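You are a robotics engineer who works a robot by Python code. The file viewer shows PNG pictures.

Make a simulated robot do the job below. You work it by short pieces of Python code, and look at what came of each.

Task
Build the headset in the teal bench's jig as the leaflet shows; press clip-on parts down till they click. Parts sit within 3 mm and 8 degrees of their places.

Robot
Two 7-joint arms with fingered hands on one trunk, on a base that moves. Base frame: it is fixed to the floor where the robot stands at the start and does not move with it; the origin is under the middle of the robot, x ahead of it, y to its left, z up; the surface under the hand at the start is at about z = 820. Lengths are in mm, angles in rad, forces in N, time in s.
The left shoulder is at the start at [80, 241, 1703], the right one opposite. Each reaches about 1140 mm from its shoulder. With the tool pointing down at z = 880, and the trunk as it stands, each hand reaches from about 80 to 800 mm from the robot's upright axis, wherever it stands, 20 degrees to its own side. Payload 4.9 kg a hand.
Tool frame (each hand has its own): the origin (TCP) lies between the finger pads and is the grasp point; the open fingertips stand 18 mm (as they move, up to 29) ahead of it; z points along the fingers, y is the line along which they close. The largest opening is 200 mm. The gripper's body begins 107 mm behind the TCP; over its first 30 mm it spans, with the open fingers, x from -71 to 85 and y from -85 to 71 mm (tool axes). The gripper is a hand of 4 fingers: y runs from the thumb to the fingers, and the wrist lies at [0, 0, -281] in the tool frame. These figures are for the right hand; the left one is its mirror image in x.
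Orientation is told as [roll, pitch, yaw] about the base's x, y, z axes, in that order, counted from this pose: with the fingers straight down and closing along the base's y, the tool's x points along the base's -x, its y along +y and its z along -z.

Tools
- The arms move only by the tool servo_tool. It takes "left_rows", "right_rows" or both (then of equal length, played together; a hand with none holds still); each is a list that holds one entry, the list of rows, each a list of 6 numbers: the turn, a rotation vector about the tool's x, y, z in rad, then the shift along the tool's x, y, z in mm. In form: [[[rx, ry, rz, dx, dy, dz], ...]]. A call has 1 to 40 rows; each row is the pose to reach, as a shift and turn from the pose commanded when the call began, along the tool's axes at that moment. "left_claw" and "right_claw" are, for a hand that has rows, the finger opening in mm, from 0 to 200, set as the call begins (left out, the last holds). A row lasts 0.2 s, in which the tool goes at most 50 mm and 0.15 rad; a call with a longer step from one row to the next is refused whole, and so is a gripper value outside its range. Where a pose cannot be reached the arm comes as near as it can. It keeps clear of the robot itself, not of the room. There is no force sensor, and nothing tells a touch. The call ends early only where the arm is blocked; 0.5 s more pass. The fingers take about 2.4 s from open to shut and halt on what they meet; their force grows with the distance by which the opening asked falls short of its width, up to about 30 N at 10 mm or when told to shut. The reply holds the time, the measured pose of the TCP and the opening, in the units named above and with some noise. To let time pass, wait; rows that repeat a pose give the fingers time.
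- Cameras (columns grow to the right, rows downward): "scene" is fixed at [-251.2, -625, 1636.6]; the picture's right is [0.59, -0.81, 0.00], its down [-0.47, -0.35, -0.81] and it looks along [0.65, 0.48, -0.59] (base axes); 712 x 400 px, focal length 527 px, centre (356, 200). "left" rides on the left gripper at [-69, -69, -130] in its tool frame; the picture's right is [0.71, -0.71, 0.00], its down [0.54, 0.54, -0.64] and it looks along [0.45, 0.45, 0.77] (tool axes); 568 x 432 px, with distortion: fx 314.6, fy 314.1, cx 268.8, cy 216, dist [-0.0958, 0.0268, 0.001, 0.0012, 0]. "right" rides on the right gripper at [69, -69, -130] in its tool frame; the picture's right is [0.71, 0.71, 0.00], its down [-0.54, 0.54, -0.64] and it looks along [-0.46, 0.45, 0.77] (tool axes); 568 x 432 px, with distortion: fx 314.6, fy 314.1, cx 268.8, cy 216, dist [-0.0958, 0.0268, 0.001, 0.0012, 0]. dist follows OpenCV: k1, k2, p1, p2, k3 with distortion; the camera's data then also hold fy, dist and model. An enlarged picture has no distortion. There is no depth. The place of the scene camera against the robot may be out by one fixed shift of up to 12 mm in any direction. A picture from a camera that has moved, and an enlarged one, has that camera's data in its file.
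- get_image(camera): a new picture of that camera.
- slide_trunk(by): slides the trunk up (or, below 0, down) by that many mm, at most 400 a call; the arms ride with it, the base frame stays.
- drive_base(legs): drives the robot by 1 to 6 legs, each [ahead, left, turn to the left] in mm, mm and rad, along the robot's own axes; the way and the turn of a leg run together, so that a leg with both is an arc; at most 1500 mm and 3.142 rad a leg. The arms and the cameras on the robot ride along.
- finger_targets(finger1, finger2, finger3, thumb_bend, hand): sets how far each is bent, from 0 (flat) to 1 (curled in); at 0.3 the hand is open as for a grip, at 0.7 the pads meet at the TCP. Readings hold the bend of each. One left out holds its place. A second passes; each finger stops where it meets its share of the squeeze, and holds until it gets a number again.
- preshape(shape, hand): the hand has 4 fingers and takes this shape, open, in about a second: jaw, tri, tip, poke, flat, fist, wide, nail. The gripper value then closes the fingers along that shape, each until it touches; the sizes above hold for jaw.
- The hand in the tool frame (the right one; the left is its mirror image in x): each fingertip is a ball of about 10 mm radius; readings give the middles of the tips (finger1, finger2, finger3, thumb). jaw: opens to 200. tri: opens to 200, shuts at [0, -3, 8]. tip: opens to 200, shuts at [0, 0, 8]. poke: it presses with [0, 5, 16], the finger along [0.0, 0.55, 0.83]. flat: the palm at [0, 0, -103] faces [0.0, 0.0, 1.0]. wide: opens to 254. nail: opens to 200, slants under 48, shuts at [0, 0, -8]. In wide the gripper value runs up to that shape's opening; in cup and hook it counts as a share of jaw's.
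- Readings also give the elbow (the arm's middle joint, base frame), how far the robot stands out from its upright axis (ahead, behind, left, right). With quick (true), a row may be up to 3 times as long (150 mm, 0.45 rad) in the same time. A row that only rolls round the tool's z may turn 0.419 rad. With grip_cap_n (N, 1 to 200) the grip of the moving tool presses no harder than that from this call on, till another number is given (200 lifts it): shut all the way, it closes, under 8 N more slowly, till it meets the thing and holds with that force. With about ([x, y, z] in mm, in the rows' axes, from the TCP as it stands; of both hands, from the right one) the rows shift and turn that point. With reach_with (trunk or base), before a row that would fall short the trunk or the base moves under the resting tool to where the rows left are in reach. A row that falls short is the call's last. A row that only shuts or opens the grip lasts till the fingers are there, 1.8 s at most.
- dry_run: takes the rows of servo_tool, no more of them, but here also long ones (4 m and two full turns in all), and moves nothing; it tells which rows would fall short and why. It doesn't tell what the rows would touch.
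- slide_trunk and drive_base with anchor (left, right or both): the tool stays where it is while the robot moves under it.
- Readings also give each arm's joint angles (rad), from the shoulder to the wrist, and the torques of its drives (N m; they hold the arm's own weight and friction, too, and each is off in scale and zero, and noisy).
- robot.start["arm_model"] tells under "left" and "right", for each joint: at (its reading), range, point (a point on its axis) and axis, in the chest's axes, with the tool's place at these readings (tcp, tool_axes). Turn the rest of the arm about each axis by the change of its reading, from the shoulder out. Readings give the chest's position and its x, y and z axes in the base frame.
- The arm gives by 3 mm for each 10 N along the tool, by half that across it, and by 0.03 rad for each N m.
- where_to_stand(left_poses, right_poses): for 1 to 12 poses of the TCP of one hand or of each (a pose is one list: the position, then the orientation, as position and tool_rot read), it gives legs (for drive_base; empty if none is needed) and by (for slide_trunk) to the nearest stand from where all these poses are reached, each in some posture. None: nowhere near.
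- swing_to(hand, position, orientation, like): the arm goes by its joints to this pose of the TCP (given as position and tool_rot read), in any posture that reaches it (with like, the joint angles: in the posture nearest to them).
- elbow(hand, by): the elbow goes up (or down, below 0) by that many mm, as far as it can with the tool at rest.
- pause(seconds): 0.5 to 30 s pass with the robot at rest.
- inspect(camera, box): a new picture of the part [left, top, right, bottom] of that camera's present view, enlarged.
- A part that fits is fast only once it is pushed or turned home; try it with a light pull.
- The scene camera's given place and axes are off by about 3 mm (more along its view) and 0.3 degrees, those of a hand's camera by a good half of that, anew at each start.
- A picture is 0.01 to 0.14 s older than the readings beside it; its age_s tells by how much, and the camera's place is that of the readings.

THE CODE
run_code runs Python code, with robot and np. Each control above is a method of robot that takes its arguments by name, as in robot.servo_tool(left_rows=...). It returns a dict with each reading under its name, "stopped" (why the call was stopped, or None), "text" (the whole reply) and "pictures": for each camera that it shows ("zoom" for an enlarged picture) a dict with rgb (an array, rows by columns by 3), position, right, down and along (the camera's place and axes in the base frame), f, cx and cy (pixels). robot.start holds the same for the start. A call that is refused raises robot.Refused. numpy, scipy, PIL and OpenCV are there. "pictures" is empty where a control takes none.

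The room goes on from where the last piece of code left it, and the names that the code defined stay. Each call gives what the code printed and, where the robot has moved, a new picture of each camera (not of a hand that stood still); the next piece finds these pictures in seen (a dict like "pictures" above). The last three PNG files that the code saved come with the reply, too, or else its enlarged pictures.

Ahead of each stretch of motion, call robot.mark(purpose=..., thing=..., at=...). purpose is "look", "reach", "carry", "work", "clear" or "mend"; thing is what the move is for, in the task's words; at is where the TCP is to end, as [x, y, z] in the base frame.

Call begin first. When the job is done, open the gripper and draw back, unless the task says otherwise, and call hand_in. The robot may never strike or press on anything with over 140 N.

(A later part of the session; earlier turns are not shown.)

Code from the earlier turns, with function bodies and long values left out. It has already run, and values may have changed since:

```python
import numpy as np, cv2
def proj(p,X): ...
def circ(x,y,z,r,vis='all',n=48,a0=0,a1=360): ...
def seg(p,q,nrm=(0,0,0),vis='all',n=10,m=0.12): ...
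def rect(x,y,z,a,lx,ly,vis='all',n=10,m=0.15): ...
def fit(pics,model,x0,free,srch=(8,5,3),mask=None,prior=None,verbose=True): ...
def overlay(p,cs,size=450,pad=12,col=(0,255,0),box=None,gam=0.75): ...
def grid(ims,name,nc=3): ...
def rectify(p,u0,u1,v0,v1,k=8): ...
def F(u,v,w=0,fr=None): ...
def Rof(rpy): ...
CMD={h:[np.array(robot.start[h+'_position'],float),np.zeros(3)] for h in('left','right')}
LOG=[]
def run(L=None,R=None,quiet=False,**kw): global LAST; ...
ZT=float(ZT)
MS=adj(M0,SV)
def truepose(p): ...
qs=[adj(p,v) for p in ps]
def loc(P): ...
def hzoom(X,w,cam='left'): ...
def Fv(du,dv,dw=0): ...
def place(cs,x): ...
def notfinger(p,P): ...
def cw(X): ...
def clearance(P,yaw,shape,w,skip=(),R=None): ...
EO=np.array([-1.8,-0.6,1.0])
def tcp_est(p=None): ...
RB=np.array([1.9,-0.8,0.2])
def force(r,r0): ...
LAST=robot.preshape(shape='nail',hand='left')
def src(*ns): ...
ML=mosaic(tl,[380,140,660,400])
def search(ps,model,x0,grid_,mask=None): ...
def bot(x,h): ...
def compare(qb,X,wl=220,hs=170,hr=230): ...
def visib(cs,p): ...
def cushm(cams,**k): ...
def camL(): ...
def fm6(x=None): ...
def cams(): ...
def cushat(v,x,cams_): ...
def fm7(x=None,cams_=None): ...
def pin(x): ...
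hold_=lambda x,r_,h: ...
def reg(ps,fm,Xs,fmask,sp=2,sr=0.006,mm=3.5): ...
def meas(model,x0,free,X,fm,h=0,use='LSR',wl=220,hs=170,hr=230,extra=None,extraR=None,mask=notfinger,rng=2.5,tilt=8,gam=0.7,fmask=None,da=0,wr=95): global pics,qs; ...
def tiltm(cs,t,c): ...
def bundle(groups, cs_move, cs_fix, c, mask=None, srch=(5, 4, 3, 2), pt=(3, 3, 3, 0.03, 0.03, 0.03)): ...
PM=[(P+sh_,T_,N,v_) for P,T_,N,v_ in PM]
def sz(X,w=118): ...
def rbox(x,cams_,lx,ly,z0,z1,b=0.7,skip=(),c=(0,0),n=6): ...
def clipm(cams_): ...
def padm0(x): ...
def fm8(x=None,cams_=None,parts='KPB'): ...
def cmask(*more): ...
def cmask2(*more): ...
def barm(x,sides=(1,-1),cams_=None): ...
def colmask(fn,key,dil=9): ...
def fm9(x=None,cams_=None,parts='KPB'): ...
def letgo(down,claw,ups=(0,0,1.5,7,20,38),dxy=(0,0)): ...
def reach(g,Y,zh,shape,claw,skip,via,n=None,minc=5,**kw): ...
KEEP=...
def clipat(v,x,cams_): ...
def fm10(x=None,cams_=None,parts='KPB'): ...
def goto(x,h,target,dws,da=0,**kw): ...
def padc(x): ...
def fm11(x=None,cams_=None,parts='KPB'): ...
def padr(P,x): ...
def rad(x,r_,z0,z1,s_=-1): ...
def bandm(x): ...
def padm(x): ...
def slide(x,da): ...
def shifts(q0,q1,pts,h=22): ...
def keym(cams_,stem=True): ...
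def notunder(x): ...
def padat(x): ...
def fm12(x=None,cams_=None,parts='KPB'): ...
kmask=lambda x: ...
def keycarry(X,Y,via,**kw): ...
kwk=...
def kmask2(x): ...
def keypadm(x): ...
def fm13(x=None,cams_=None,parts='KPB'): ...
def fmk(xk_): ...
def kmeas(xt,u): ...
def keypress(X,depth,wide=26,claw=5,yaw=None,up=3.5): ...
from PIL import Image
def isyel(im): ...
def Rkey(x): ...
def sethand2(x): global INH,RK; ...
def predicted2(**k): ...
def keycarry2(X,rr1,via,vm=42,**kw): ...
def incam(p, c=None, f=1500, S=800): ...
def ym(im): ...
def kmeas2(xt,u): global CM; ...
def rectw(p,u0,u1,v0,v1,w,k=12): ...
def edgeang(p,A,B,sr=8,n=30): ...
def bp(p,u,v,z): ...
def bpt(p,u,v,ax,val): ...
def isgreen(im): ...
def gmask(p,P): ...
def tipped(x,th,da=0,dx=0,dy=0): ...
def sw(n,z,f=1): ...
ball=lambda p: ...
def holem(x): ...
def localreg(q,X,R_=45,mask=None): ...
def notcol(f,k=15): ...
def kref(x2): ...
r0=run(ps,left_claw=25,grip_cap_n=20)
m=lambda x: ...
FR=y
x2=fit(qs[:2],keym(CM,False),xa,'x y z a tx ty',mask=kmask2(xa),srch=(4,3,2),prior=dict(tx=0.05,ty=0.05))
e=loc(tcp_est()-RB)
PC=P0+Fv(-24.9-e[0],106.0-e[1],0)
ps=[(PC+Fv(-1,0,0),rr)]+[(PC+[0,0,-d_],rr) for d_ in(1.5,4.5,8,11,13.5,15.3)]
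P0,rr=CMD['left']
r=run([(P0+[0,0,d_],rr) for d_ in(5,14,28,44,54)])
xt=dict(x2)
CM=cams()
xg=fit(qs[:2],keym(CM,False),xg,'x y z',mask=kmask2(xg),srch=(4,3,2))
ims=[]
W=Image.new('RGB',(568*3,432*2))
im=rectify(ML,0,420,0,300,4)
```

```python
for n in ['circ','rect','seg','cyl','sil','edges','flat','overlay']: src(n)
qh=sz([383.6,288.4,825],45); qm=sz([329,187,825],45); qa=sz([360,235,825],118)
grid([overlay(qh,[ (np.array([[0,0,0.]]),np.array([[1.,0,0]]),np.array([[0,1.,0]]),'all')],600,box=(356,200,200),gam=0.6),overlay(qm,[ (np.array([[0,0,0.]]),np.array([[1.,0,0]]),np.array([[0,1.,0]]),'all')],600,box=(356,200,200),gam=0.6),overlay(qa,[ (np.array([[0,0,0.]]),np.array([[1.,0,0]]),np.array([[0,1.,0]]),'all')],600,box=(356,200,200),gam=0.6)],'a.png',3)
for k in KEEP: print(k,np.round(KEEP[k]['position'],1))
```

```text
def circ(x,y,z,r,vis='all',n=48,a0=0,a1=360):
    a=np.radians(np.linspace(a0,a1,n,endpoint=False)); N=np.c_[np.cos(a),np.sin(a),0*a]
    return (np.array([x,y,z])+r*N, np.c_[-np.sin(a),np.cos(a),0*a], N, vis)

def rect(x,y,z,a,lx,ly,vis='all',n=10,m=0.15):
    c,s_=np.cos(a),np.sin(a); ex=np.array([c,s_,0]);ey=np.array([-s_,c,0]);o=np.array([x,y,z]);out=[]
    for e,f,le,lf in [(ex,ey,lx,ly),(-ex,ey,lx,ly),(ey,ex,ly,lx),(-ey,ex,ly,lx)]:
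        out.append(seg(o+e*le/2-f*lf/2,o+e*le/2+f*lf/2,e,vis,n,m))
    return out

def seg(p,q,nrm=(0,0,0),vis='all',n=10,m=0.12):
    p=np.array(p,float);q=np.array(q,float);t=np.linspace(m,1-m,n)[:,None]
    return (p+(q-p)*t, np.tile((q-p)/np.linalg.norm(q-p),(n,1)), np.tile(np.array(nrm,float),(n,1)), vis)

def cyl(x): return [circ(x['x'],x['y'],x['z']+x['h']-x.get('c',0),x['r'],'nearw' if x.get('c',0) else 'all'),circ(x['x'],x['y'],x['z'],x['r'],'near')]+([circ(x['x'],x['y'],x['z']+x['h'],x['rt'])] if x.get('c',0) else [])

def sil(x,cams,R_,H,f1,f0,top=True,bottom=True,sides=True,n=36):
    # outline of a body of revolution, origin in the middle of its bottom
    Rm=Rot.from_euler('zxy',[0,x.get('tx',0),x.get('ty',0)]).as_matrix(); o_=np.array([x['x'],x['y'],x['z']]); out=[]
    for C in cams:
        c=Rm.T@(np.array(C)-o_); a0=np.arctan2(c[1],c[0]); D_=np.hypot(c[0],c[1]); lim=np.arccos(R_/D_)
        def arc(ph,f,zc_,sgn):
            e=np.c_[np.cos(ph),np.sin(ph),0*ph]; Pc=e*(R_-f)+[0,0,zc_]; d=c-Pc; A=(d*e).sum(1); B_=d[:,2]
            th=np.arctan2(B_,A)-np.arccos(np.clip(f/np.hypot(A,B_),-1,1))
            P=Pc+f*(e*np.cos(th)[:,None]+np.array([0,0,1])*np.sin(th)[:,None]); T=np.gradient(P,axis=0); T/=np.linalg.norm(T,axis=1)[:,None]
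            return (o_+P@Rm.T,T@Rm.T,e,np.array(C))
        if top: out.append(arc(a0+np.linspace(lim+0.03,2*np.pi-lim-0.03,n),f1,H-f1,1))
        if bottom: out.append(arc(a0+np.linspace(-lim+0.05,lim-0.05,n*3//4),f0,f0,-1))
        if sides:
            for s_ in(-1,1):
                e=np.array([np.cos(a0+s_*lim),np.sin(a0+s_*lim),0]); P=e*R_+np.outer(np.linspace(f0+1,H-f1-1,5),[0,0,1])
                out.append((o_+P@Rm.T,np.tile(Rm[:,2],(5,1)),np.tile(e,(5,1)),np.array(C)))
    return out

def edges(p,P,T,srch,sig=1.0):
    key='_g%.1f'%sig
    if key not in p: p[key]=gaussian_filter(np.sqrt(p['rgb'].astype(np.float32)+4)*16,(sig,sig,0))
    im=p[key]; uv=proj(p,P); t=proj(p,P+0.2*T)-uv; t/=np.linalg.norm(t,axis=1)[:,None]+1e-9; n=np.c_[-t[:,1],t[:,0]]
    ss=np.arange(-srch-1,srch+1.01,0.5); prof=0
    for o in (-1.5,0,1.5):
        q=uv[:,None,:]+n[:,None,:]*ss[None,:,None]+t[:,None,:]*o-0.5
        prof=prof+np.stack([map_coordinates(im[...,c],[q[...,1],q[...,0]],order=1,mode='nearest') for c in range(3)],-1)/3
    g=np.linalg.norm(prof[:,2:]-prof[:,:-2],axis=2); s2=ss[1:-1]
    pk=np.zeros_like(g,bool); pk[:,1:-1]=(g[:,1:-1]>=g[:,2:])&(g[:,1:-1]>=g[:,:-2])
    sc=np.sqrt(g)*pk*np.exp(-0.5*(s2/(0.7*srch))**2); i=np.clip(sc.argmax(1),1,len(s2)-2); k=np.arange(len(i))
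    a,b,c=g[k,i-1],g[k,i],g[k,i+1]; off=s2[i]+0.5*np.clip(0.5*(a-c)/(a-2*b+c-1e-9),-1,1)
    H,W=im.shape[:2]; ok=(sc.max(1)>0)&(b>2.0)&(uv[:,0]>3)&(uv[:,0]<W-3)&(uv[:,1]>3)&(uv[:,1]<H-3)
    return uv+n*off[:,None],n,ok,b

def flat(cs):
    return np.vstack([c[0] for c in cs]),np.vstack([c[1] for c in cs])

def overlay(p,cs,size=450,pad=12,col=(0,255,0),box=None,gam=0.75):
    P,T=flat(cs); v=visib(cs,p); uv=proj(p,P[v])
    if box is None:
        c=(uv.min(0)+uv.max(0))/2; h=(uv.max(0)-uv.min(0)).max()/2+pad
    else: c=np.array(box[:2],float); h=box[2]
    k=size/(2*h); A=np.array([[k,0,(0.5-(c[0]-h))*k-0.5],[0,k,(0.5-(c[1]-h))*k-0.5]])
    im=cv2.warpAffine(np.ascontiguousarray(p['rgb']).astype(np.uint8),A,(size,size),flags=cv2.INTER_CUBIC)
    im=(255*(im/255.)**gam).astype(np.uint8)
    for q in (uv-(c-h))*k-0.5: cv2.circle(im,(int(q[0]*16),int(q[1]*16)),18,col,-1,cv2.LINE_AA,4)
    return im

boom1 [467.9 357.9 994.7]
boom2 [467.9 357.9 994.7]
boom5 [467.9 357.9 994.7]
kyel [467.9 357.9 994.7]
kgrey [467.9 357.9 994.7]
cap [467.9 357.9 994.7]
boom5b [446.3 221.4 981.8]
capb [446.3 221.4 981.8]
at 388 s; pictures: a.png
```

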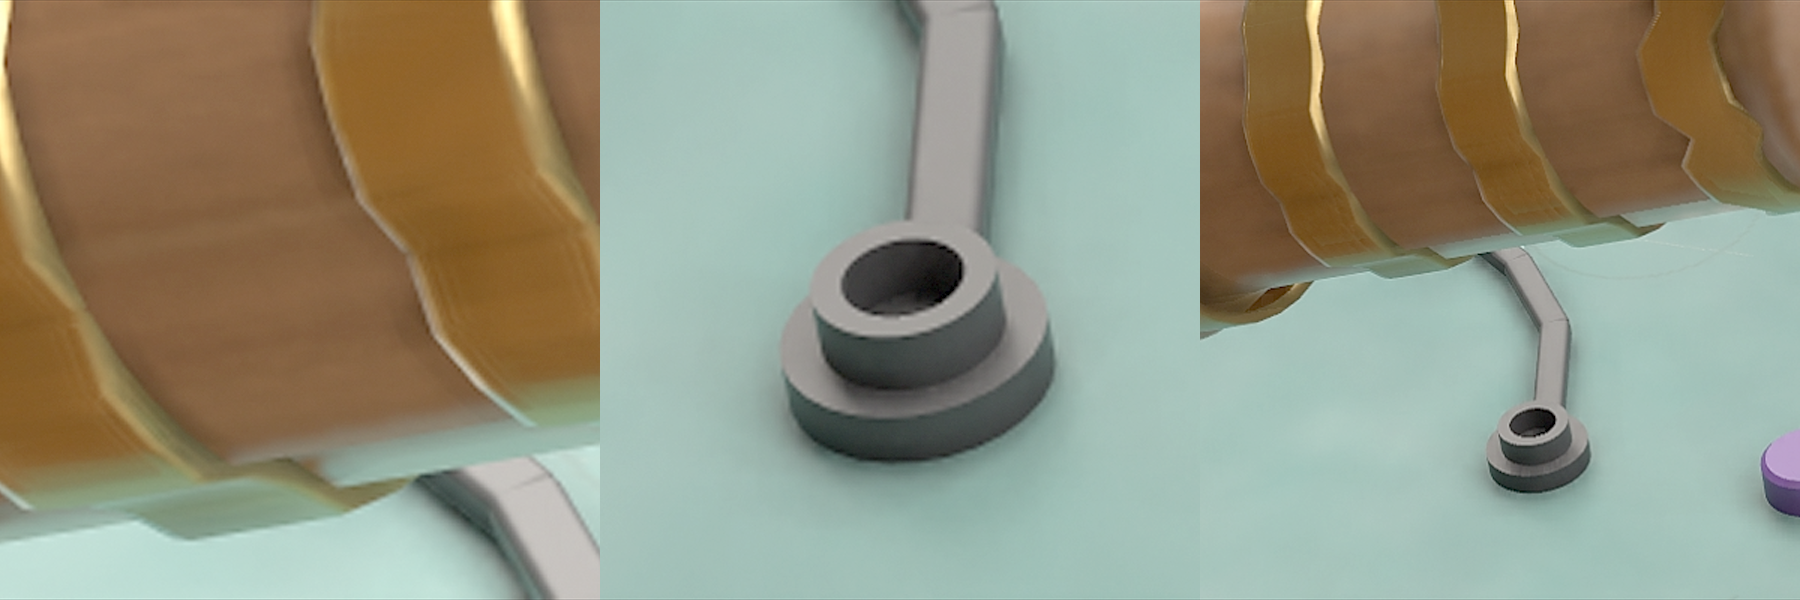

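```python
def rsq(L,rc,z,vis='all',n=7,nc=5):
    out=[]
    for k in range(4):
        a=k*np.pi/2; e=np.array([np.cos(a),np.sin(a),0]); f=np.array([-np.sin(a),np.cos(a),0])
        out.append(seg(e*L/2-f*(L/2-rc)+[0,0,z],e*L/2+f*(L/2-rc)+[0,0,z],e,vis,n,0.05))
        c_=(e+f)*(L/2-rc); out.append(circ(c_[0],c_[1],z,rc,vis,nc,k*90+9,k*90+99))
    return out
def hubm(x):
    cs_=rsq(x['L'],x['rc'],x['hh'])+rect(0,0,x['hh'],0,x['hole'],x['hole'],'all',7)
    bt=rsq(x['L'],x['rc'],0,'near'); cs_+=[c for i,c in enumerate(bt) if i!=4]
    return place(cs_,x)
def micend(x):
    u,v=x['mu'],x['mv']
    return place([circ(u,v,x['h2'],x['r2'],'all',30),circ(u,v,x['h2'],x['r3'],'all',24),circ(u,v,x['h1'],x['r1'],'nearw',40),circ(u,v,0,x['r1'],'near',40),circ(u,v,x['h1'],x['r2'],'near',30)],x)
BM=dict(x=383.6,y=288.4,z=ZT,a=np.radians(84.7),L=23,rc=5,hh=11,hole=10.9,mu=-106,mv=45,r1=12.5,h1=5,r2=8.7,r3=5.7,h2=11)
print(type(MS), MS['rgb'].shape)
ph=[KEEP['boom1'],MS]; 
xb=search(ph[:1],hubm,BM,dict(x=np.arange(-2,2.1,.5),y=np.arange(-2,2.1,.5),a=np.radians(np.arange(-3,3.1,1))),None)
xb=fit(ph[:1],hubm,xb,'x y a L rc hh hole',srch=(10,6,4,3))
xs_=fit([MS],hubm,xb,'x y a hh',srch=(6,4,3))
xm_=fit([qm],micend,xb,'mu mv r1 h1 r2 r3 h2',srch=(14,8,5,3))
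xm2=search([KEEP['boom5b']],micend,xm_,dict(mu=np.arange(-2,2.1,.5),mv=np.arange(-2,2.1,.5)),notfinger); xm2=fit([KEEP['boom5b']],micend,xm2,'mu mv r1 h1 r2 r3 h2',srch=(8,5,3),mask=notfinger)
grid([overlay(ph[0],hubm(xb),480),overlay(MS,hubm(xs_),480),overlay(qm,micend(xm_),480),overlay(KEEP['boom5b'],micend(xm2),480)],'a.png',4)
im=np.array([[0]]); 
def rectB(p,x,u0,u1,v0,v1,w,k=8):
    U,V=np.meshgrid(np.arange(u0,u1,1/k),np.arange(v1,v0,-1/k)); P=np.stack([U,V,0*U+w],-1).reshape(-1,3)@Rkey(x).T+[x['x'],x['y'],x['z']]
    uv=proj(p,P).reshape(*U.shape,2).astype(np.float32); im=cv2.remap(p['rgb'].astype(np.uint8),uv[...,0],uv[...,1],cv2.INTER_CUBIC); im=(255*(im/255.)**0.6).astype(np.uint8)
    for u in range(int(u0),int(u1),10):
        for v in range(int(v0),int(v1),10): cv2.circle(im,(int((u-u0)*k),int((v1-v)*k)),2,(255,0,0) if u and v else (0,255,0),-1)
    return im
Image.fromarray(np.vstack([rectB(KEEP['boom2'],xb,-130,20,-20,70,6,7),rectB(MS,xs_,-130,20,-20,70,6,7)])).save('b.png')
```

```text
<class 'dict'> (1590, 2220, 3)
{'x': 383.79, 'y': 288.19, 'a': np.float64(84.77), 'L': 23.79, 'rc': 4.97, 'hh': 11.65, 'hole': 11.11} n 99 inl 0.98
{'x': 382.56, 'y': 287.23, 'a': np.float64(84.8), 'hh': 11.56} n 92 inl 0.98
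{'mu': -102.69, 'mv': 43.94, 'r1': 12.88, 'h1': 3.38, 'r2': 9.04, 'r3': 5.9, 'h2': 7.17} n 91 inl 0.84
{'mu': -104.26, 'mv': 46.28, 'r1': 13.2, 'h1': 1.23, 'r2': 9.27, 'r3': 6.02, 'h2': 5.6} n 34 inl 0.53
at 388 s; pictures: a.png, b.png
```

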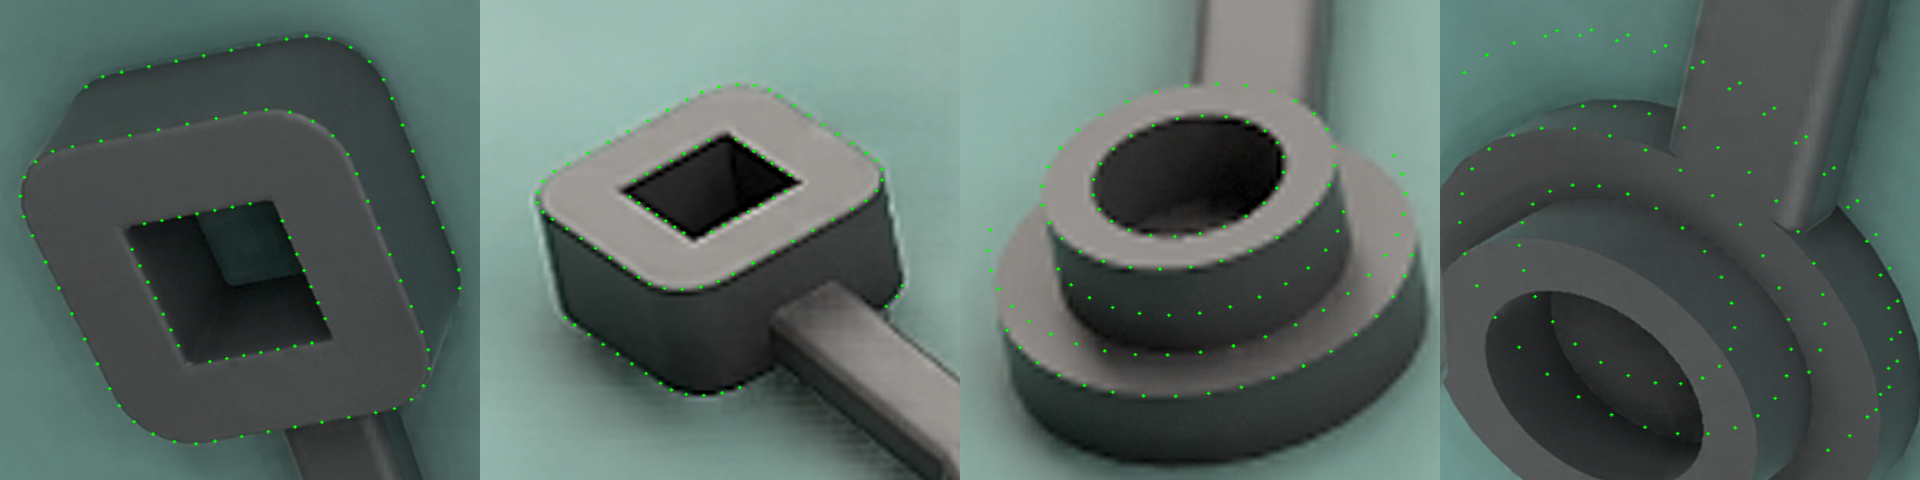

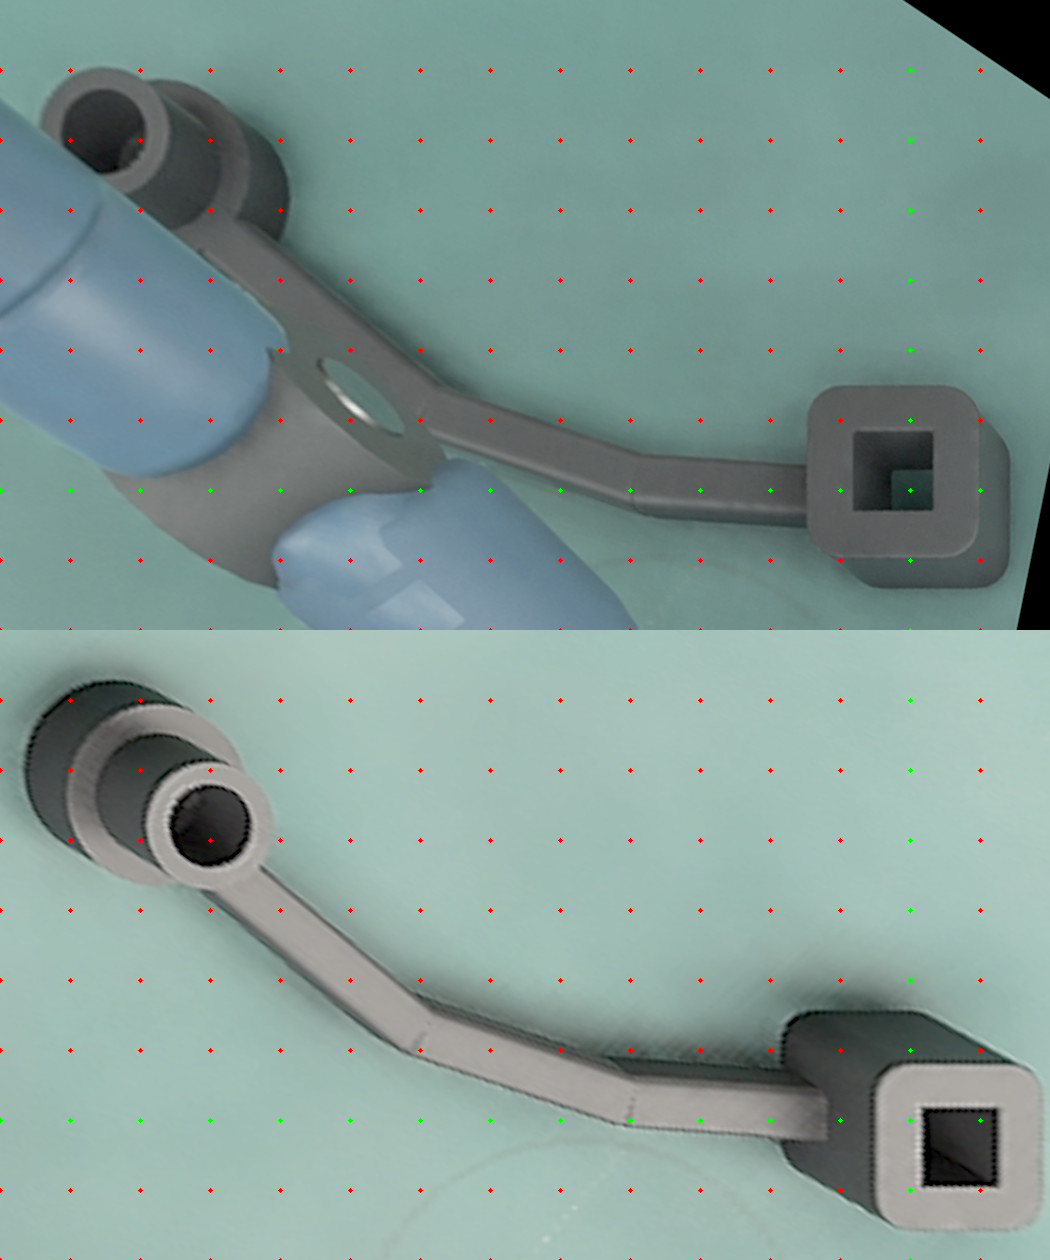

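```python
xm_=dict(xs_,mu=-108,mv=46,r1=13,h1=6,r2=9,r3=5.9,h2=12.5)
xm_=search([qm],micend,xm_,dict(mu=np.arange(-2,2.1,.5),mv=np.arange(-2,2.1,.5),h2=np.arange(-1,1.1,.5)),None); xm_=fit([qm],micend,xm_,'mu mv r1 h1 r2 r3 h2',srch=(8,5,3))
xm2=search([KEEP['boom5b']],micend,dict(xm_,x=xb['x'],y=xb['y']),dict(mu=np.arange(-2,2.1,.5),mv=np.arange(-2,2.1,.5)),notfinger); xm2=fit([KEEP['boom5b']],micend,xm2,'mu mv r1 h1 r2 r3 h2',srch=(8,5,3),mask=notfinger)
grid([overlay(qm,micend(xm_),600),overlay(KEEP['boom5b'],micend(xm2),600)],'a.png',2)
for i,l in enumerate(LOG[:60]):
    if 'left_position' in l and l['left_position'][2]<870: print(i,np.round(l['left_position'],1),[v for k,v in l.items() if 'open' in k or 'width' in k or 'claw' in k][0],l['left_fingertips'][1],l['left_fingertips'][3],l['left_fingertips'][2],l['left_bend'])
```

```text
{'mu': -107.8, 'mv': 46.42, 'r1': 12.91, 'h1': 5.89, 'r2': 8.95, 'r3': 5.86, 'h2': 12.87} n 107 inl 0.98
{'mu': -107.9, 'mv': 46.32, 'r1': 12.91, 'h1': 5.94, 'r2': 8.95, 'r3': 5.95, 'h2': 12.93} n 96 inl 0.93
2 [183.2 -25.2 832.9] 30.3 [0.0, 24.9, -7.7] [-0.3, -24.9, -8.5] [145.9, 0.3, -14.0] [0.0, 0.7, 0.0, 0.59]
3 [183.8 -25.  832.8] 0.0 [0.3, 7.8, -7.8] [-0.7, -6.1, -7.6] [137.4, -0.2, -7.4] [0.11, 0.75, 0.11, 0.65]
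4 [182.6 -24.6 860.8] 0.0 [0.3, 7.8, -7.8] [0.0, -8.0, -7.7] [121.0, -0.6, 3.9] [0.23, 0.75, 0.23, 0.65]
5 [182.5 -24.8 860.8] 33.7 [0.0, 20.8, 4.6] [0.3, -23.4, 6.1] [138.3, 0.6, -5.6] [0.02, 0.67, 0.02, 0.63]
6 [184.8 -25.3 843.8] 30.4 [-0.4, 24.8, 7.9] [-1.5, -25.9, 7.8] [146.0, 0.5, -13.4] [0.0, 0.64, 0.0, 0.64]
7 [184.4 -25.3 844.1] 6.3 [-0.8, 12.6, 6.6] [0.0, -9.8, 6.5] [135.2, 0.4, -4.3] [0.13, 0.7, 0.13, 0.69]
8 [184.4 -25.8 843.3] 30.4 [-0.4, 24.9, 7.6] [-0.2, -24.7, 7.2] [145.9, -0.3, -13.1] [0.0, 0.64, 0.0, 0.64]
9 [184.7 -26.4 838.2] 31.3 [-0.4, 24.9, 7.6] [-0.2, -24.7, 7.2] [145.8, -0.1, -14.5] [0.0, 0.64, 0.0, 0.64]
10 [182.4 -26.6 838. ] 16.7 [-0.2, 17.1, 8.6] [0.2, -16.8, 8.0] [126.2, 0.0, 0.7] [0.19, 0.67, 0.19, 0.67]
12 [181.7 -27.  854.7] 34.5 [0.6, 23.8, -9.0] [0.2, -31.9, -5.8] [144.7, 0.0, -12.9] [0.0, 0.71, 0.0, 0.56]
13 [181.7 -25.7 820.6] 31.1 [-0.4, 24.9, -7.8] [-0.5, -25.6, -6.8] [144.7, -0.4, -13.1] [0.0, 0.7, 0.0, 0.59]
14 [181.6 -25.9 820.5] 17.6 [0.5, 18.6, -7.9] [0.4, -16.8, -8.1] [141.0, 0.7, -8.3] [0.0, 0.72, 0.0, 0.62]
15 [180.1 -26.3 858.8] 15.2 [0.5, 18.6, -7.9] [0.4, -16.8, -8.1] [121.5, 0.2, 3.5] [0.22, 0.72, 0.22, 0.62]
16 [ 244.2 -332.2  855.6] 15.6 [-1.3, 17.3, -7.1] [0.4, -16.8, -8.1] [125.9, 0.1, 1.2] [0.19, 0.72, 0.19, 0.62]
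17 [ 243.1 -333.7  849.6] 15.2 [0.2, 17.9, -8.2] [0.4, -16.8, -8.1] [129.2, 1.1, -0.1] [0.19, 0.72, 0.17, 0.62]
18 [ 243.6 -332.   847.8] 16.1 [-0.4, 19.1, -8.4] [0.4, -16.8, -8.1] [135.8, -0.3, -5.3] [0.13, 0.72, 0.11, 0.62]
19 [ 244.  -334.6  844.8] 16.8 [0.1, 17.3, -9.4] [0.0, -17.3, -7.5] [136.4, -0.5, -7.2] [0.12, 0.73, 0.11, 0.62]
20 [ 244.4 -334.4  845.1] 16.5 [-1.4, 17.4, -7.9] [0.0, -17.3, -7.5] [135.5, -0.3, -5.8] [0.12, 0.72, 0.12, 0.62]
21 [ 244.6 -333.9  845. ] 24.9 [-0.5, 21.9, -9.2] [-0.8, -20.8, -7.8] [135.5, -0.3, -5.8] [0.12, 0.71, 0.12, 0.6]
23 [ 235.9 -336.9  856.2] 0.1 [-0.5, 33.6, -39.2] [-0.3, 2.0, 6.8] [34.7, -0.2, -39.1] [0.75, 0.75, 0.75, 0.81]
24 [ 237.3 -333.   856.2] 0.1 [-0.5, 33.6, -39.2] [0.2, 1.2, 7.2] [34.7, -0.2, -39.1] [0.75, 0.75, 0.75, 0.83]
25 [ 237.3 -333.1  855.9] 0.1 [-0.5, 33.6, -39.2] [0.4, 2.4, 7.9] [34.7, -0.2, -39.1] [0.75, 0.75, 0.75, 0.81]
27 [699.1   0.2 851.1] 39.3 [-0.2, 30.8, -8.3] [0.2, -29.7, -8.3] [146.5, 0.0, -13.3] [0.0, 0.67, 0.0, 0.57]
28 [699.6  -0.3 821.8] 39.3 [-0.2, 30.8, -8.3] [0.2, -29.7, -8.3] [147.3, 0.0, -13.9] [0.0, 0.67, 0.0, 0.57]
29 [699.6   1.  820.8] 27.3 [0.7, 22.3, -8.7] [0.2, -22.5, -8.3] [135.6, -0.5, -6.2] [0.13, 0.71, 0.11, 0.6]
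30 [689.7   2.  866. ] 27.1 [0.5, 23.5, -8.2] [0.2, -22.5, -8.3] [127.0, -0.4, -0.5] [0.14, 0.71, 0.18, 0.6]
31 [ 255.9 -213.2  850. ] 27.1 [0.5, 23.5, -8.2] [0.8, -23.2, -8.0] [133.8, -0.1, -4.1] [0.13, 0.71, 0.14, 0.6]
32 [ 257.3 -213.   845.3] 27.1 [0.5, 23.5, -8.2] [0.8, -23.2, -8.0] [135.3, 0.2, -4.9] [0.01, 0.71, 0.12, 0.6]
33 [ 257.5 -213.   845.5] 34.6 [-0.2, 26.6, -8.1] [0.0, -27.4, -8.3] [135.3, 0.2, -4.9] [0.1, 0.69, 0.12, 0.58]
35 [ 254.3 -213.9  855. ] 0.0 [-0.7, 35.0, -37.5] [-0.4, 3.1, 5.7] [33.3, -0.7, -38.0] [0.75, 0.75, 0.75, 0.83]
37 [519.5 327.9 859. ] 48.0 [0.3, 32.4, -8.5] [-0.2, -32.9, -6.8] [145.8, 0.1, -12.3] [0.0, 0.66, 0.0, 0.56]
38 [519.1 331.3 828.1] 48.0 [0.3, 32.4, -8.5] [-0.2, -32.9, -6.8] [145.8, 0.1, -12.3] [0.0, 0.66, 0.0, 0.56]
39 [520.  331.8 827.8] 33.0 [0.1, 26.2, -7.7] [0.3, -26.0, -8.3] [135.9, 0.6, -5.4] [0.06, 0.69, 0.11, 0.58]
41 [ 243.  -333.1  855.5] 32.0 [0.1, 26.2, -7.7] [0.3, -26.0, -8.3] [133.7, -0.4, -5.0] [0.11, 0.69, 0.13, 0.59]
42 [ 242.6 -331.   847.9] 32.5 [0.1, 26.2, -7.7] [0.3, -26.0, -8.3] [133.7, -0.4, -5.0] [0.11, 0.7, 0.13, 0.59]
43 [ 241.8 -333.5  846. ] 33.5 [-0.3, 26.7, -9.3] [0.3, -26.0, -8.3] [133.7, -0.4, -5.0] [0.11, 0.7, 0.13, 0.58]
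44 [ 243.9 -332.2  854.3] 41.9 [-0.5, 31.1, -6.9] [0.5, -30.8, -8.0] [144.0, -0.2, -10.6] [0.0, 0.66, 0.0, 0.56]
45 [ 244.9 -333.8  851.8] 20.7 [0.3, 17.1, -10.3] [0.5, -16.7, -10.2] [145.9, -0.8, -13.1] [0.0, 0.73, 0.0, 0.61]
47 [721.  185.  861.5] 47.6 [-1.1, 33.3, -8.1] [-0.2, -33.4, -8.0] [145.9, -0.8, -13.1] [0.0, 0.66, 0.0, 0.55]
48 [716.4 189.  830.9] 47.6 [-1.1, 33.3, -8.1] [-0.2, -33.4, -8.0] [145.9, -0.8, -13.1] [0.0, 0.66, 0.0, 0.55]
49 [716.9 187.5 832.3] 30.6 [0.5, 22.8, -8.7] [-0.2, -26.0, -7.4] [133.6, 0.1, -3.9] [0.13, 0.71, 0.13, 0.58]
51 [ 256.1 -215.8  858.4] 29.2 [0.5, 22.8, -8.7] [0.3, -24.6, -8.2] [133.2, 0.1, -3.7] [0.13, 0.71, 0.14, 0.59]
52 [ 254.6 -215.1  851.7] 30.0 [0.1, 24.7, -8.3] [0.3, -24.6, -8.2] [133.2, 0.1, -3.7] [0.13, 0.7, 0.14, 0.59]
54 [ 255.3 -212.1  857.8] 0.1 [-0.5, 34.1, -38.5] [0.4, 4.1, 5.0] [33.5, -0.5, -39.3] [0.75, 0.75, 0.75, 0.83]
55 [ 255.2 -211.7  858.3] 0.1 [-0.5, 34.1, -38.5] [0.1, 6.1, 4.8] [33.5, -0.5, -39.3] [0.75, 0.75, 0.75, 0.84]
57 [344.2  46.7 867.6] 39.4 [-0.1, 29.6, -7.9] [0.5, -31.7, -7.6] [142.7, -0.2, -10.0] [0.0, 0.68, 0.0, 0.56]
58 [342.9  47.1 832.5] 40.2 [-0.1, 29.6, -7.9] [0.5, -29.5, -8.3] [145.8, 0.7, -14.3] [0.0, 0.68, 0.0, 0.57]
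59 [343.6  47.7 832. ] 25.4 [-0.5, 22.1, -7.2] [0.0, -22.2, -8.3] [137.1, -0.6, -6.4] [0.12, 0.71, 0.11, 0.6]
at 388 s; pictures: a.png
```

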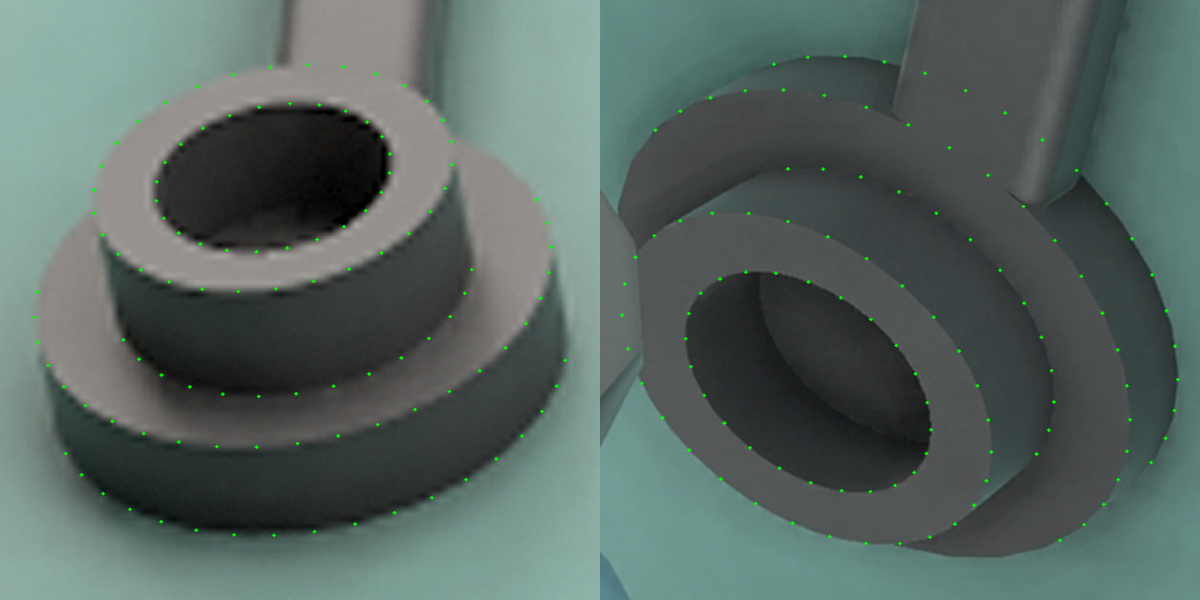

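```python
BM=dict(xb,mu=-107.9,mv=46.3,r1=12.92,h1=5.9,r2=8.95,r3=5.9,h2=12.9,tx=0.,ty=0.); BM['x']=383.3; BM['y']=287.8
def Bp(x,u,v,w=0): return Rkey(x)@np.array([u,v,w],float)+[x['x'],x['y'],x['z']]
GU,GV=-58.5,8.2
G=Bp(BM,GU,GV); Yb=BM['a']-np.radians(18.43)-np.pi; print(G,np.degrees(Yb))
robot.mark(purpose='reach',thing='boom',at=[float(G[0]),float(G[1]),821.])
P0,rr=CMD['left']
via=[(np.array([270,-90,912.]),rr+[0,0,0.55])]
r=reach(dict(x=G[0]-1.5,y=G[1]),Yb,846,'nail',24,('boom',),via,left_claw=24,grip_cap_n=20)
qh=hzoom(Bp(BM,0,0,6),110); qm=hzoom(Bp(BM,-108,46,6),130); qg=hzoom(Bp(BM,GU,GV,3),200)
grid([overlay(qh,hubm(BM),600,box=(284,216,216),gam=0.6),overlay(qm,micend(BM),600,box=(284,216,216),gam=0.6),overlay(qg,hubm(BM)+micend(BM),600,box=(284,216,216),gam=0.6)],'a.png',3)
```

```text
[369.81 230.29 819.26] -113.65558443209574
24 rows (19.0, 'cap') every row is in reach
left t 393.5 pos [371.  229.2 848.5] -cmd [-0.61 -1.69  3.5 ] rot err mrad [-1.26  7.1   1.65] w 23.2 stopped None
[[-144.2, -0.7, -10.9], [-0.5, 22.4, -8.6], [146.2, 0.2, -13.0], [0.4, -20.7, -7.8]]
at 393 s; pictures: scene, left, a.png
```

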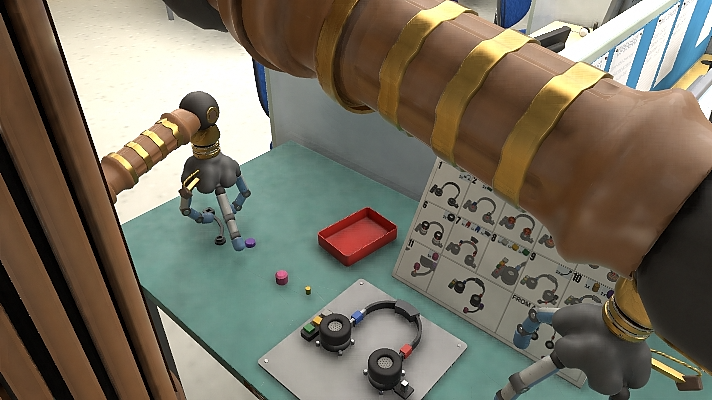

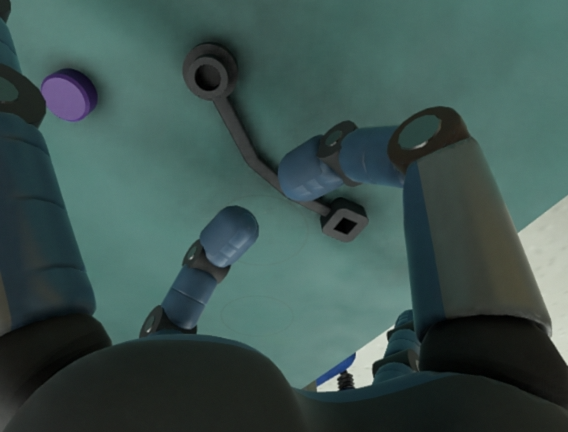

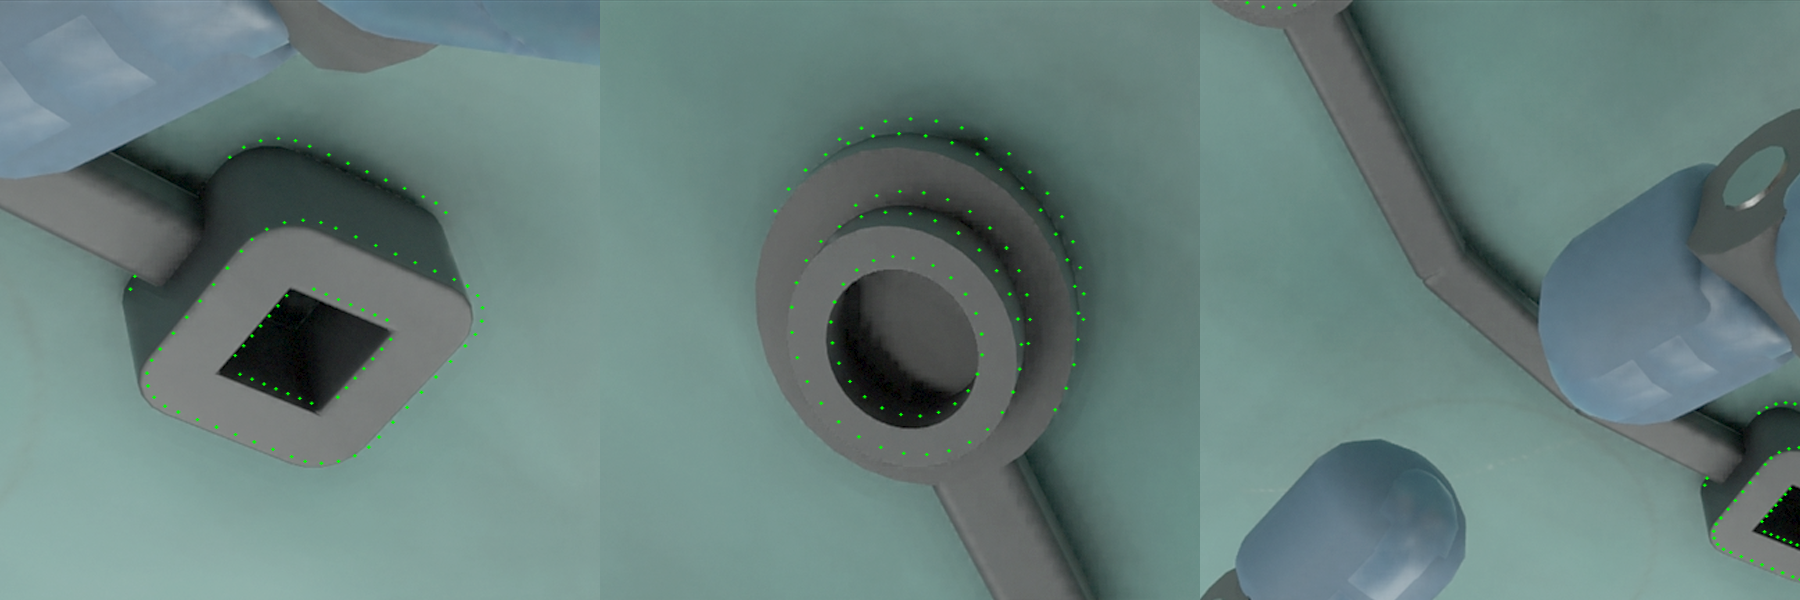

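```python
def boomm(x): return hubm(x)+micend(x)
def boomfit(pp,x0,free='x y z a',rng=2.5,mask=notfinger):
    x=search(pp,boomm,x0,dict(x=np.arange(-rng,rng+.01,rng/5),y=np.arange(-rng,rng+.01,rng/5),a=np.radians(np.arange(-1,1.1,.5))),mask)
    return fit(pp,boomm,x,free,mask=mask,srch=(8,5,3,2))
xb=boomfit([qh,qm],BM); Tq=truepose(qh)[0]; print(Tq,tcp_est())
G=Bp(xb,GU,GV); Yb=xb['a']-np.radians(18.43)-np.pi; print(G,np.degrees(Yb))
P0,rr=CMD['left']; r1=np.array([0,0,Yb]); Pd=P0+np.array([G[0],G[1],0.5*(xb['z']+ZT)+1.2])-Tq; print(Pd-P0,Pd+EO)
print(clearance(Pd+EO,Yb,'nail',24,('boom',)))
```

```text
{'x': 384.48, 'y': 287.68, 'z': 818.85, 'a': np.float64(84.77)} n 184 inl 0.91
[371.09 230.83 846.92] [370.44 230.03 846.98]
[370.97 230.17 818.85] -113.66379793683049
[ -0.11  -0.66 -26.67] [369.69 229.63 819.33]
(15.0, 'cap')
at 393 s; pictures: none, as the robot has not moved
```

```python
r0=LAST
r=run([(P0+(Pd-P0)*[fx,fx,f],rr+(r1-rr)*fx) for fx,f in((0.7,0.2),(1,0.52),(1,0.8),(1,0.94),(1,1))]); print(r['left_fingertips'],force(r,r0))
qh=hzoom(Bp(xb,0,0,6),120); qm=hzoom(Bp(xb,-108,46,6),140); xb=boomfit([qh,qm],xb); Tq=truepose(qh)[0]
print('grip point in tool',Rof(r1).T@(Bp(xb,GU,GV)-Tq))
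qs_=sz(Bp(xb,GU,GV,8),90); Image.fromarray((255*(qs_['rgb']/255.)**0.6).astype(np.uint8)).resize((1068,600)).save('a.png')
```

```text
left t 394.7 pos [371.1 230.1 822.2] -cmd [-0.39 -0.13  3.87] rot err mrad [0.57 6.3  1.8 ] w 23.6 stopped None
[[-144.2, -0.7, -10.9], [0.7, 21.0, -7.9], [146.2, 0.2, -13.0], [0.4, -20.7, -7.8]] [-0.39  0.46  3.1 ]
{'x': 384.43, 'y': 288.06, 'z': 818.33, 'a': np.float64(84.74)} n 181 inl 0.87
grip point in tool [-0.26 -0.04  2.29]
at 395 s; pictures: scene, left, a.png
```

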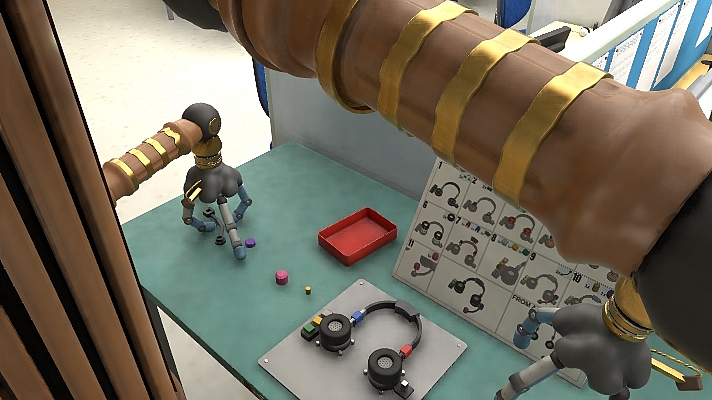

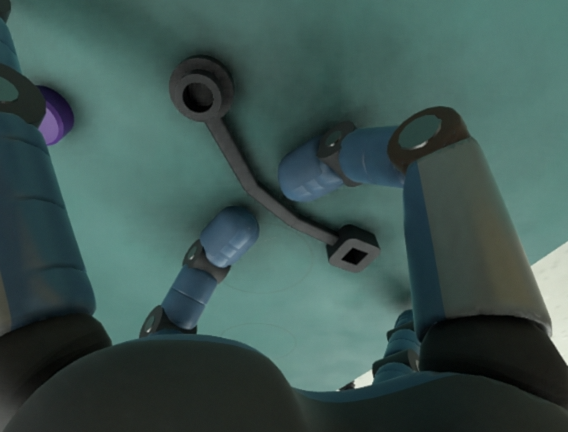

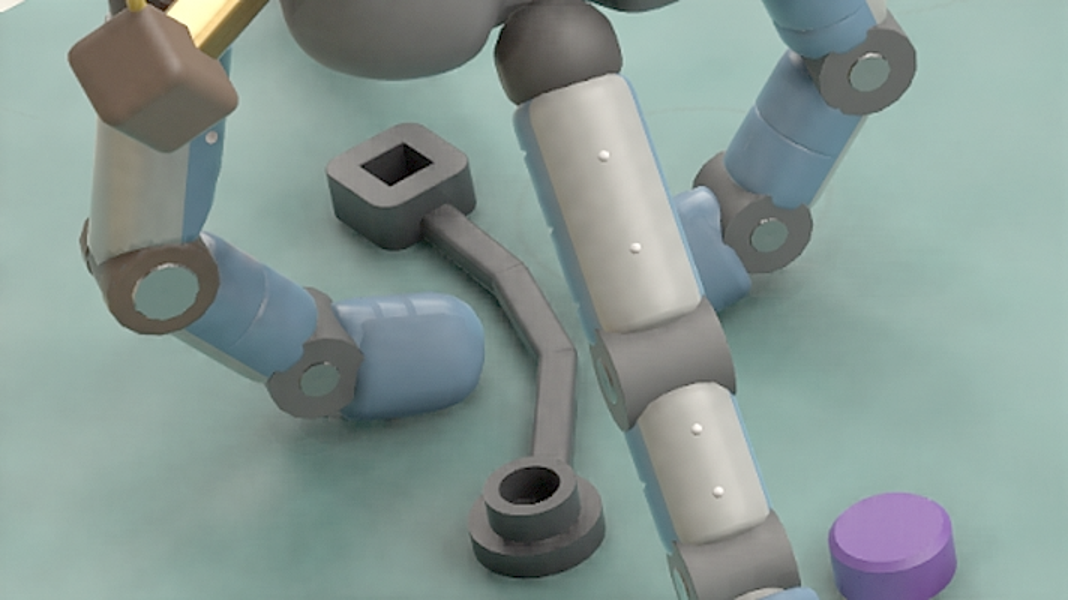

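```python
P0,rr=CMD['left']
r=run([(P0,rr)],left_claw=0,grip_cap_n=4); print(r['left_fingertips'],force(r,r0))
robot.mark(purpose='carry',thing='boom',at=[float(v) for v in F(GU,-104+GV,30)])
r=run([(P0+[0,0,d_],rr) for d_ in(4,11,19)]); print(r['left_fingertips'])
xt=dict(xb,z=xb['z']+17)
qh=hzoom(Bp(xt,0,0,6),120); qm=hzoom(Bp(xt,-108,46,6),140); Tq=truepose(qh)[0]
xt=search([qh,qm],boomm,xt,dict(z=np.arange(-5,3,0.5),tx=np.radians(np.arange(-4,4.1,1)),ty=np.radians(np.arange(-4,4.1,1))),notfinger)
xt=boomfit([qh,qm],xt,'x y z a tx ty'); print('grip point in tool',Rof(rr).T@(Bp(xt,GU,GV)-Tq))
qs_=sz(Bp(xt,GU,GV,8),90)
grid([overlay(qh,boomm(xt),600,box=(284,216,216),gam=0.6),overlay(qm,boomm(xt),600,box=(284,216,216),gam=0.6),overlay(qs_,boomm(xt),600,box=(356,200,200),gam=0.6)],'a.png',3)
```

```text
left t 395.4 pos [371.2 230.  822.2] -cmd [-0.29 -0.23  3.87] rot err mrad [-0.23  4.47  1.8 ] w 9.1 stopped None
[[-142.8, 0.1, -10.5], [0.1, 15.4, -7.4], [146.2, 0.2, -13.0], [0.8, -13.0, -8.0]] [0.42 0.23 2.75]
left t 396.6 pos [369.8 228.2 838.6] -cmd [-1.69 -2.03  1.27] rot err mrad [-0.23  4.47  1.8 ] w 2.6 stopped None
[[-135.1, 0.8, -3.5], [-0.3, 10.9, -9.0], [134.3, -0.1, -4.4], [-0.2, -9.2, -8.8]]
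{'x': 383.97, 'y': 286.93, 'z': 831.73, 'a': np.float64(84.99), 'tx': np.float64(-0.85), 'ty': np.float64(-1.36)} n 186 inl 0.91
grip point in tool [-0.42  0.03  6.15]
at 397 s; pictures: scene, left, a.png
```

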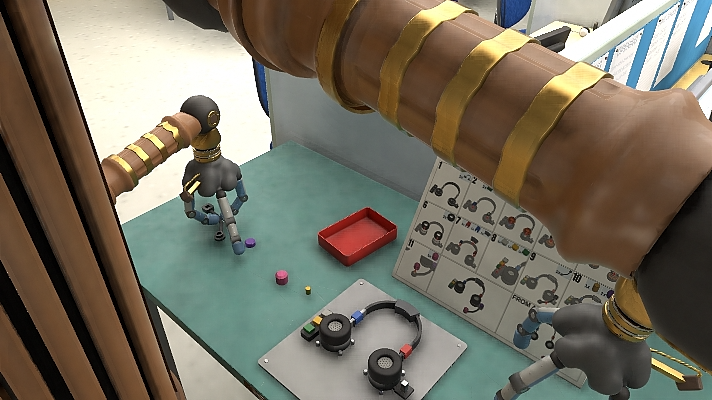

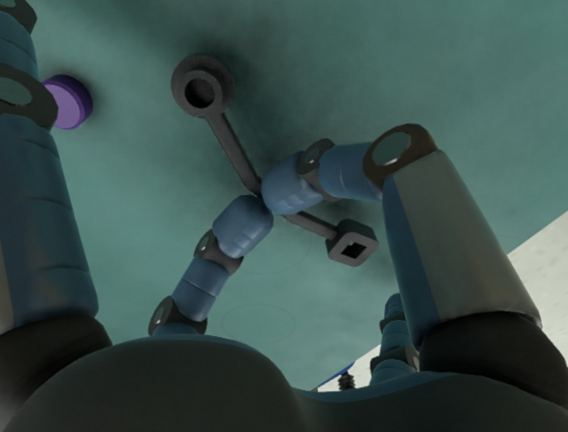

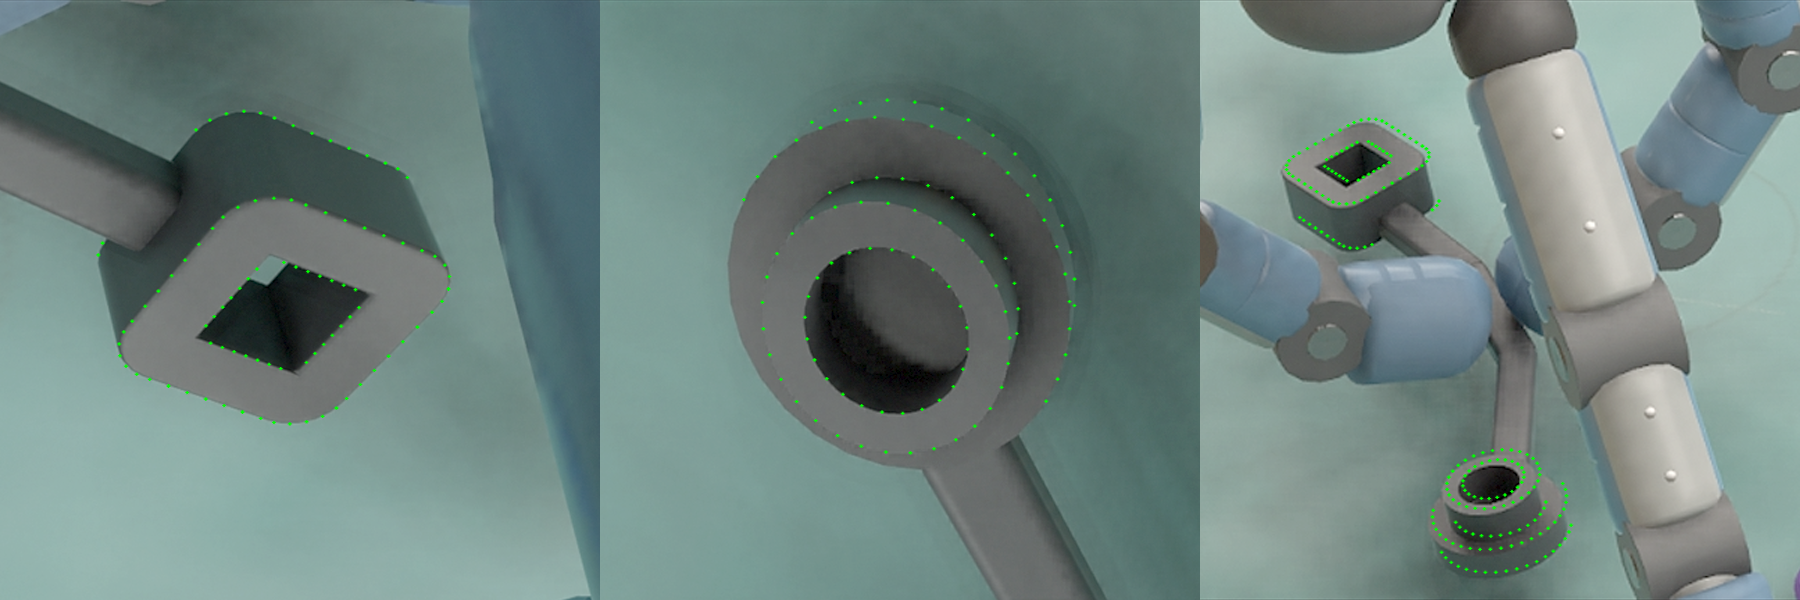

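```python
robot.mark(purpose='mend',thing='boom',at=[float(v) for v in P0+[0,0,1.3]])
r=run([(P0+[0,0,d_],rr) for d_ in(13,7.5,5)],quiet=True)
r0=run([(P0+[0,0,d_],rr) for d_ in(4.5,2.5,1.3)],left_claw=15,grip_cap_n=4); print(r0['left_fingertips'],force(r0,r))
r=run([(P0+[0,0,1.3],rr)],left_claw=0,grip_cap_n=4); print(r['left_fingertips'],force(r,r0))
qh=hzoom(Bp(xb,0,0,6),120); qm=hzoom(Bp(xb,-108,46,6),140); xb=boomfit([qh,qm],xb,'x y z a tx ty'); Tq=truepose(qh)[0]
print('grip point in tool',Rof(r1).T@(Bp(xb,GU,GV)-Tq))
qs_=sz(Bp(xb,GU,GV,8),45); Image.fromarray((255*(qs_['rgb']/255.)**0.6).astype(np.uint8)).resize((1068,600)).save('a.png')
```

```text
left t 399.5 pos [370.7 230.7 822.2] -cmd [-0.79  0.47  2.57] rot err mrad [-0.86  8.02  1.79] w 15.9 stopped None
[[-144.6, 0.0, -11.3], [0.0, 17.5, -7.7], [146.2, -0.5, -13.7], [-0.8, -16.5, -8.4]] [ 0.11 -0.89 -1.51]
left t 400.6 pos [371.1 230.5 822.2] -cmd [-0.39  0.27  2.57] rot err mrad [-0.86  8.02  1.79] w 4.3 stopped None
[[-139.1, -0.1, -7.3], [-0.4, 12.3, -9.0], [141.8, -0.1, -10.2], [-0.2, -11.5, -7.2]] [-0.33 -0.22  0.9 ]
{'x': 383.79, 'y': 288.27, 'z': 818.96, 'a': np.float64(85.19), 'tx': np.float64(-0.2), 'ty': np.float64(0.14)} n 187 inl 0.94
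grip point in tool [-0.17  0.    2.07]
at 401 s; pictures: scene, left, a.png
```

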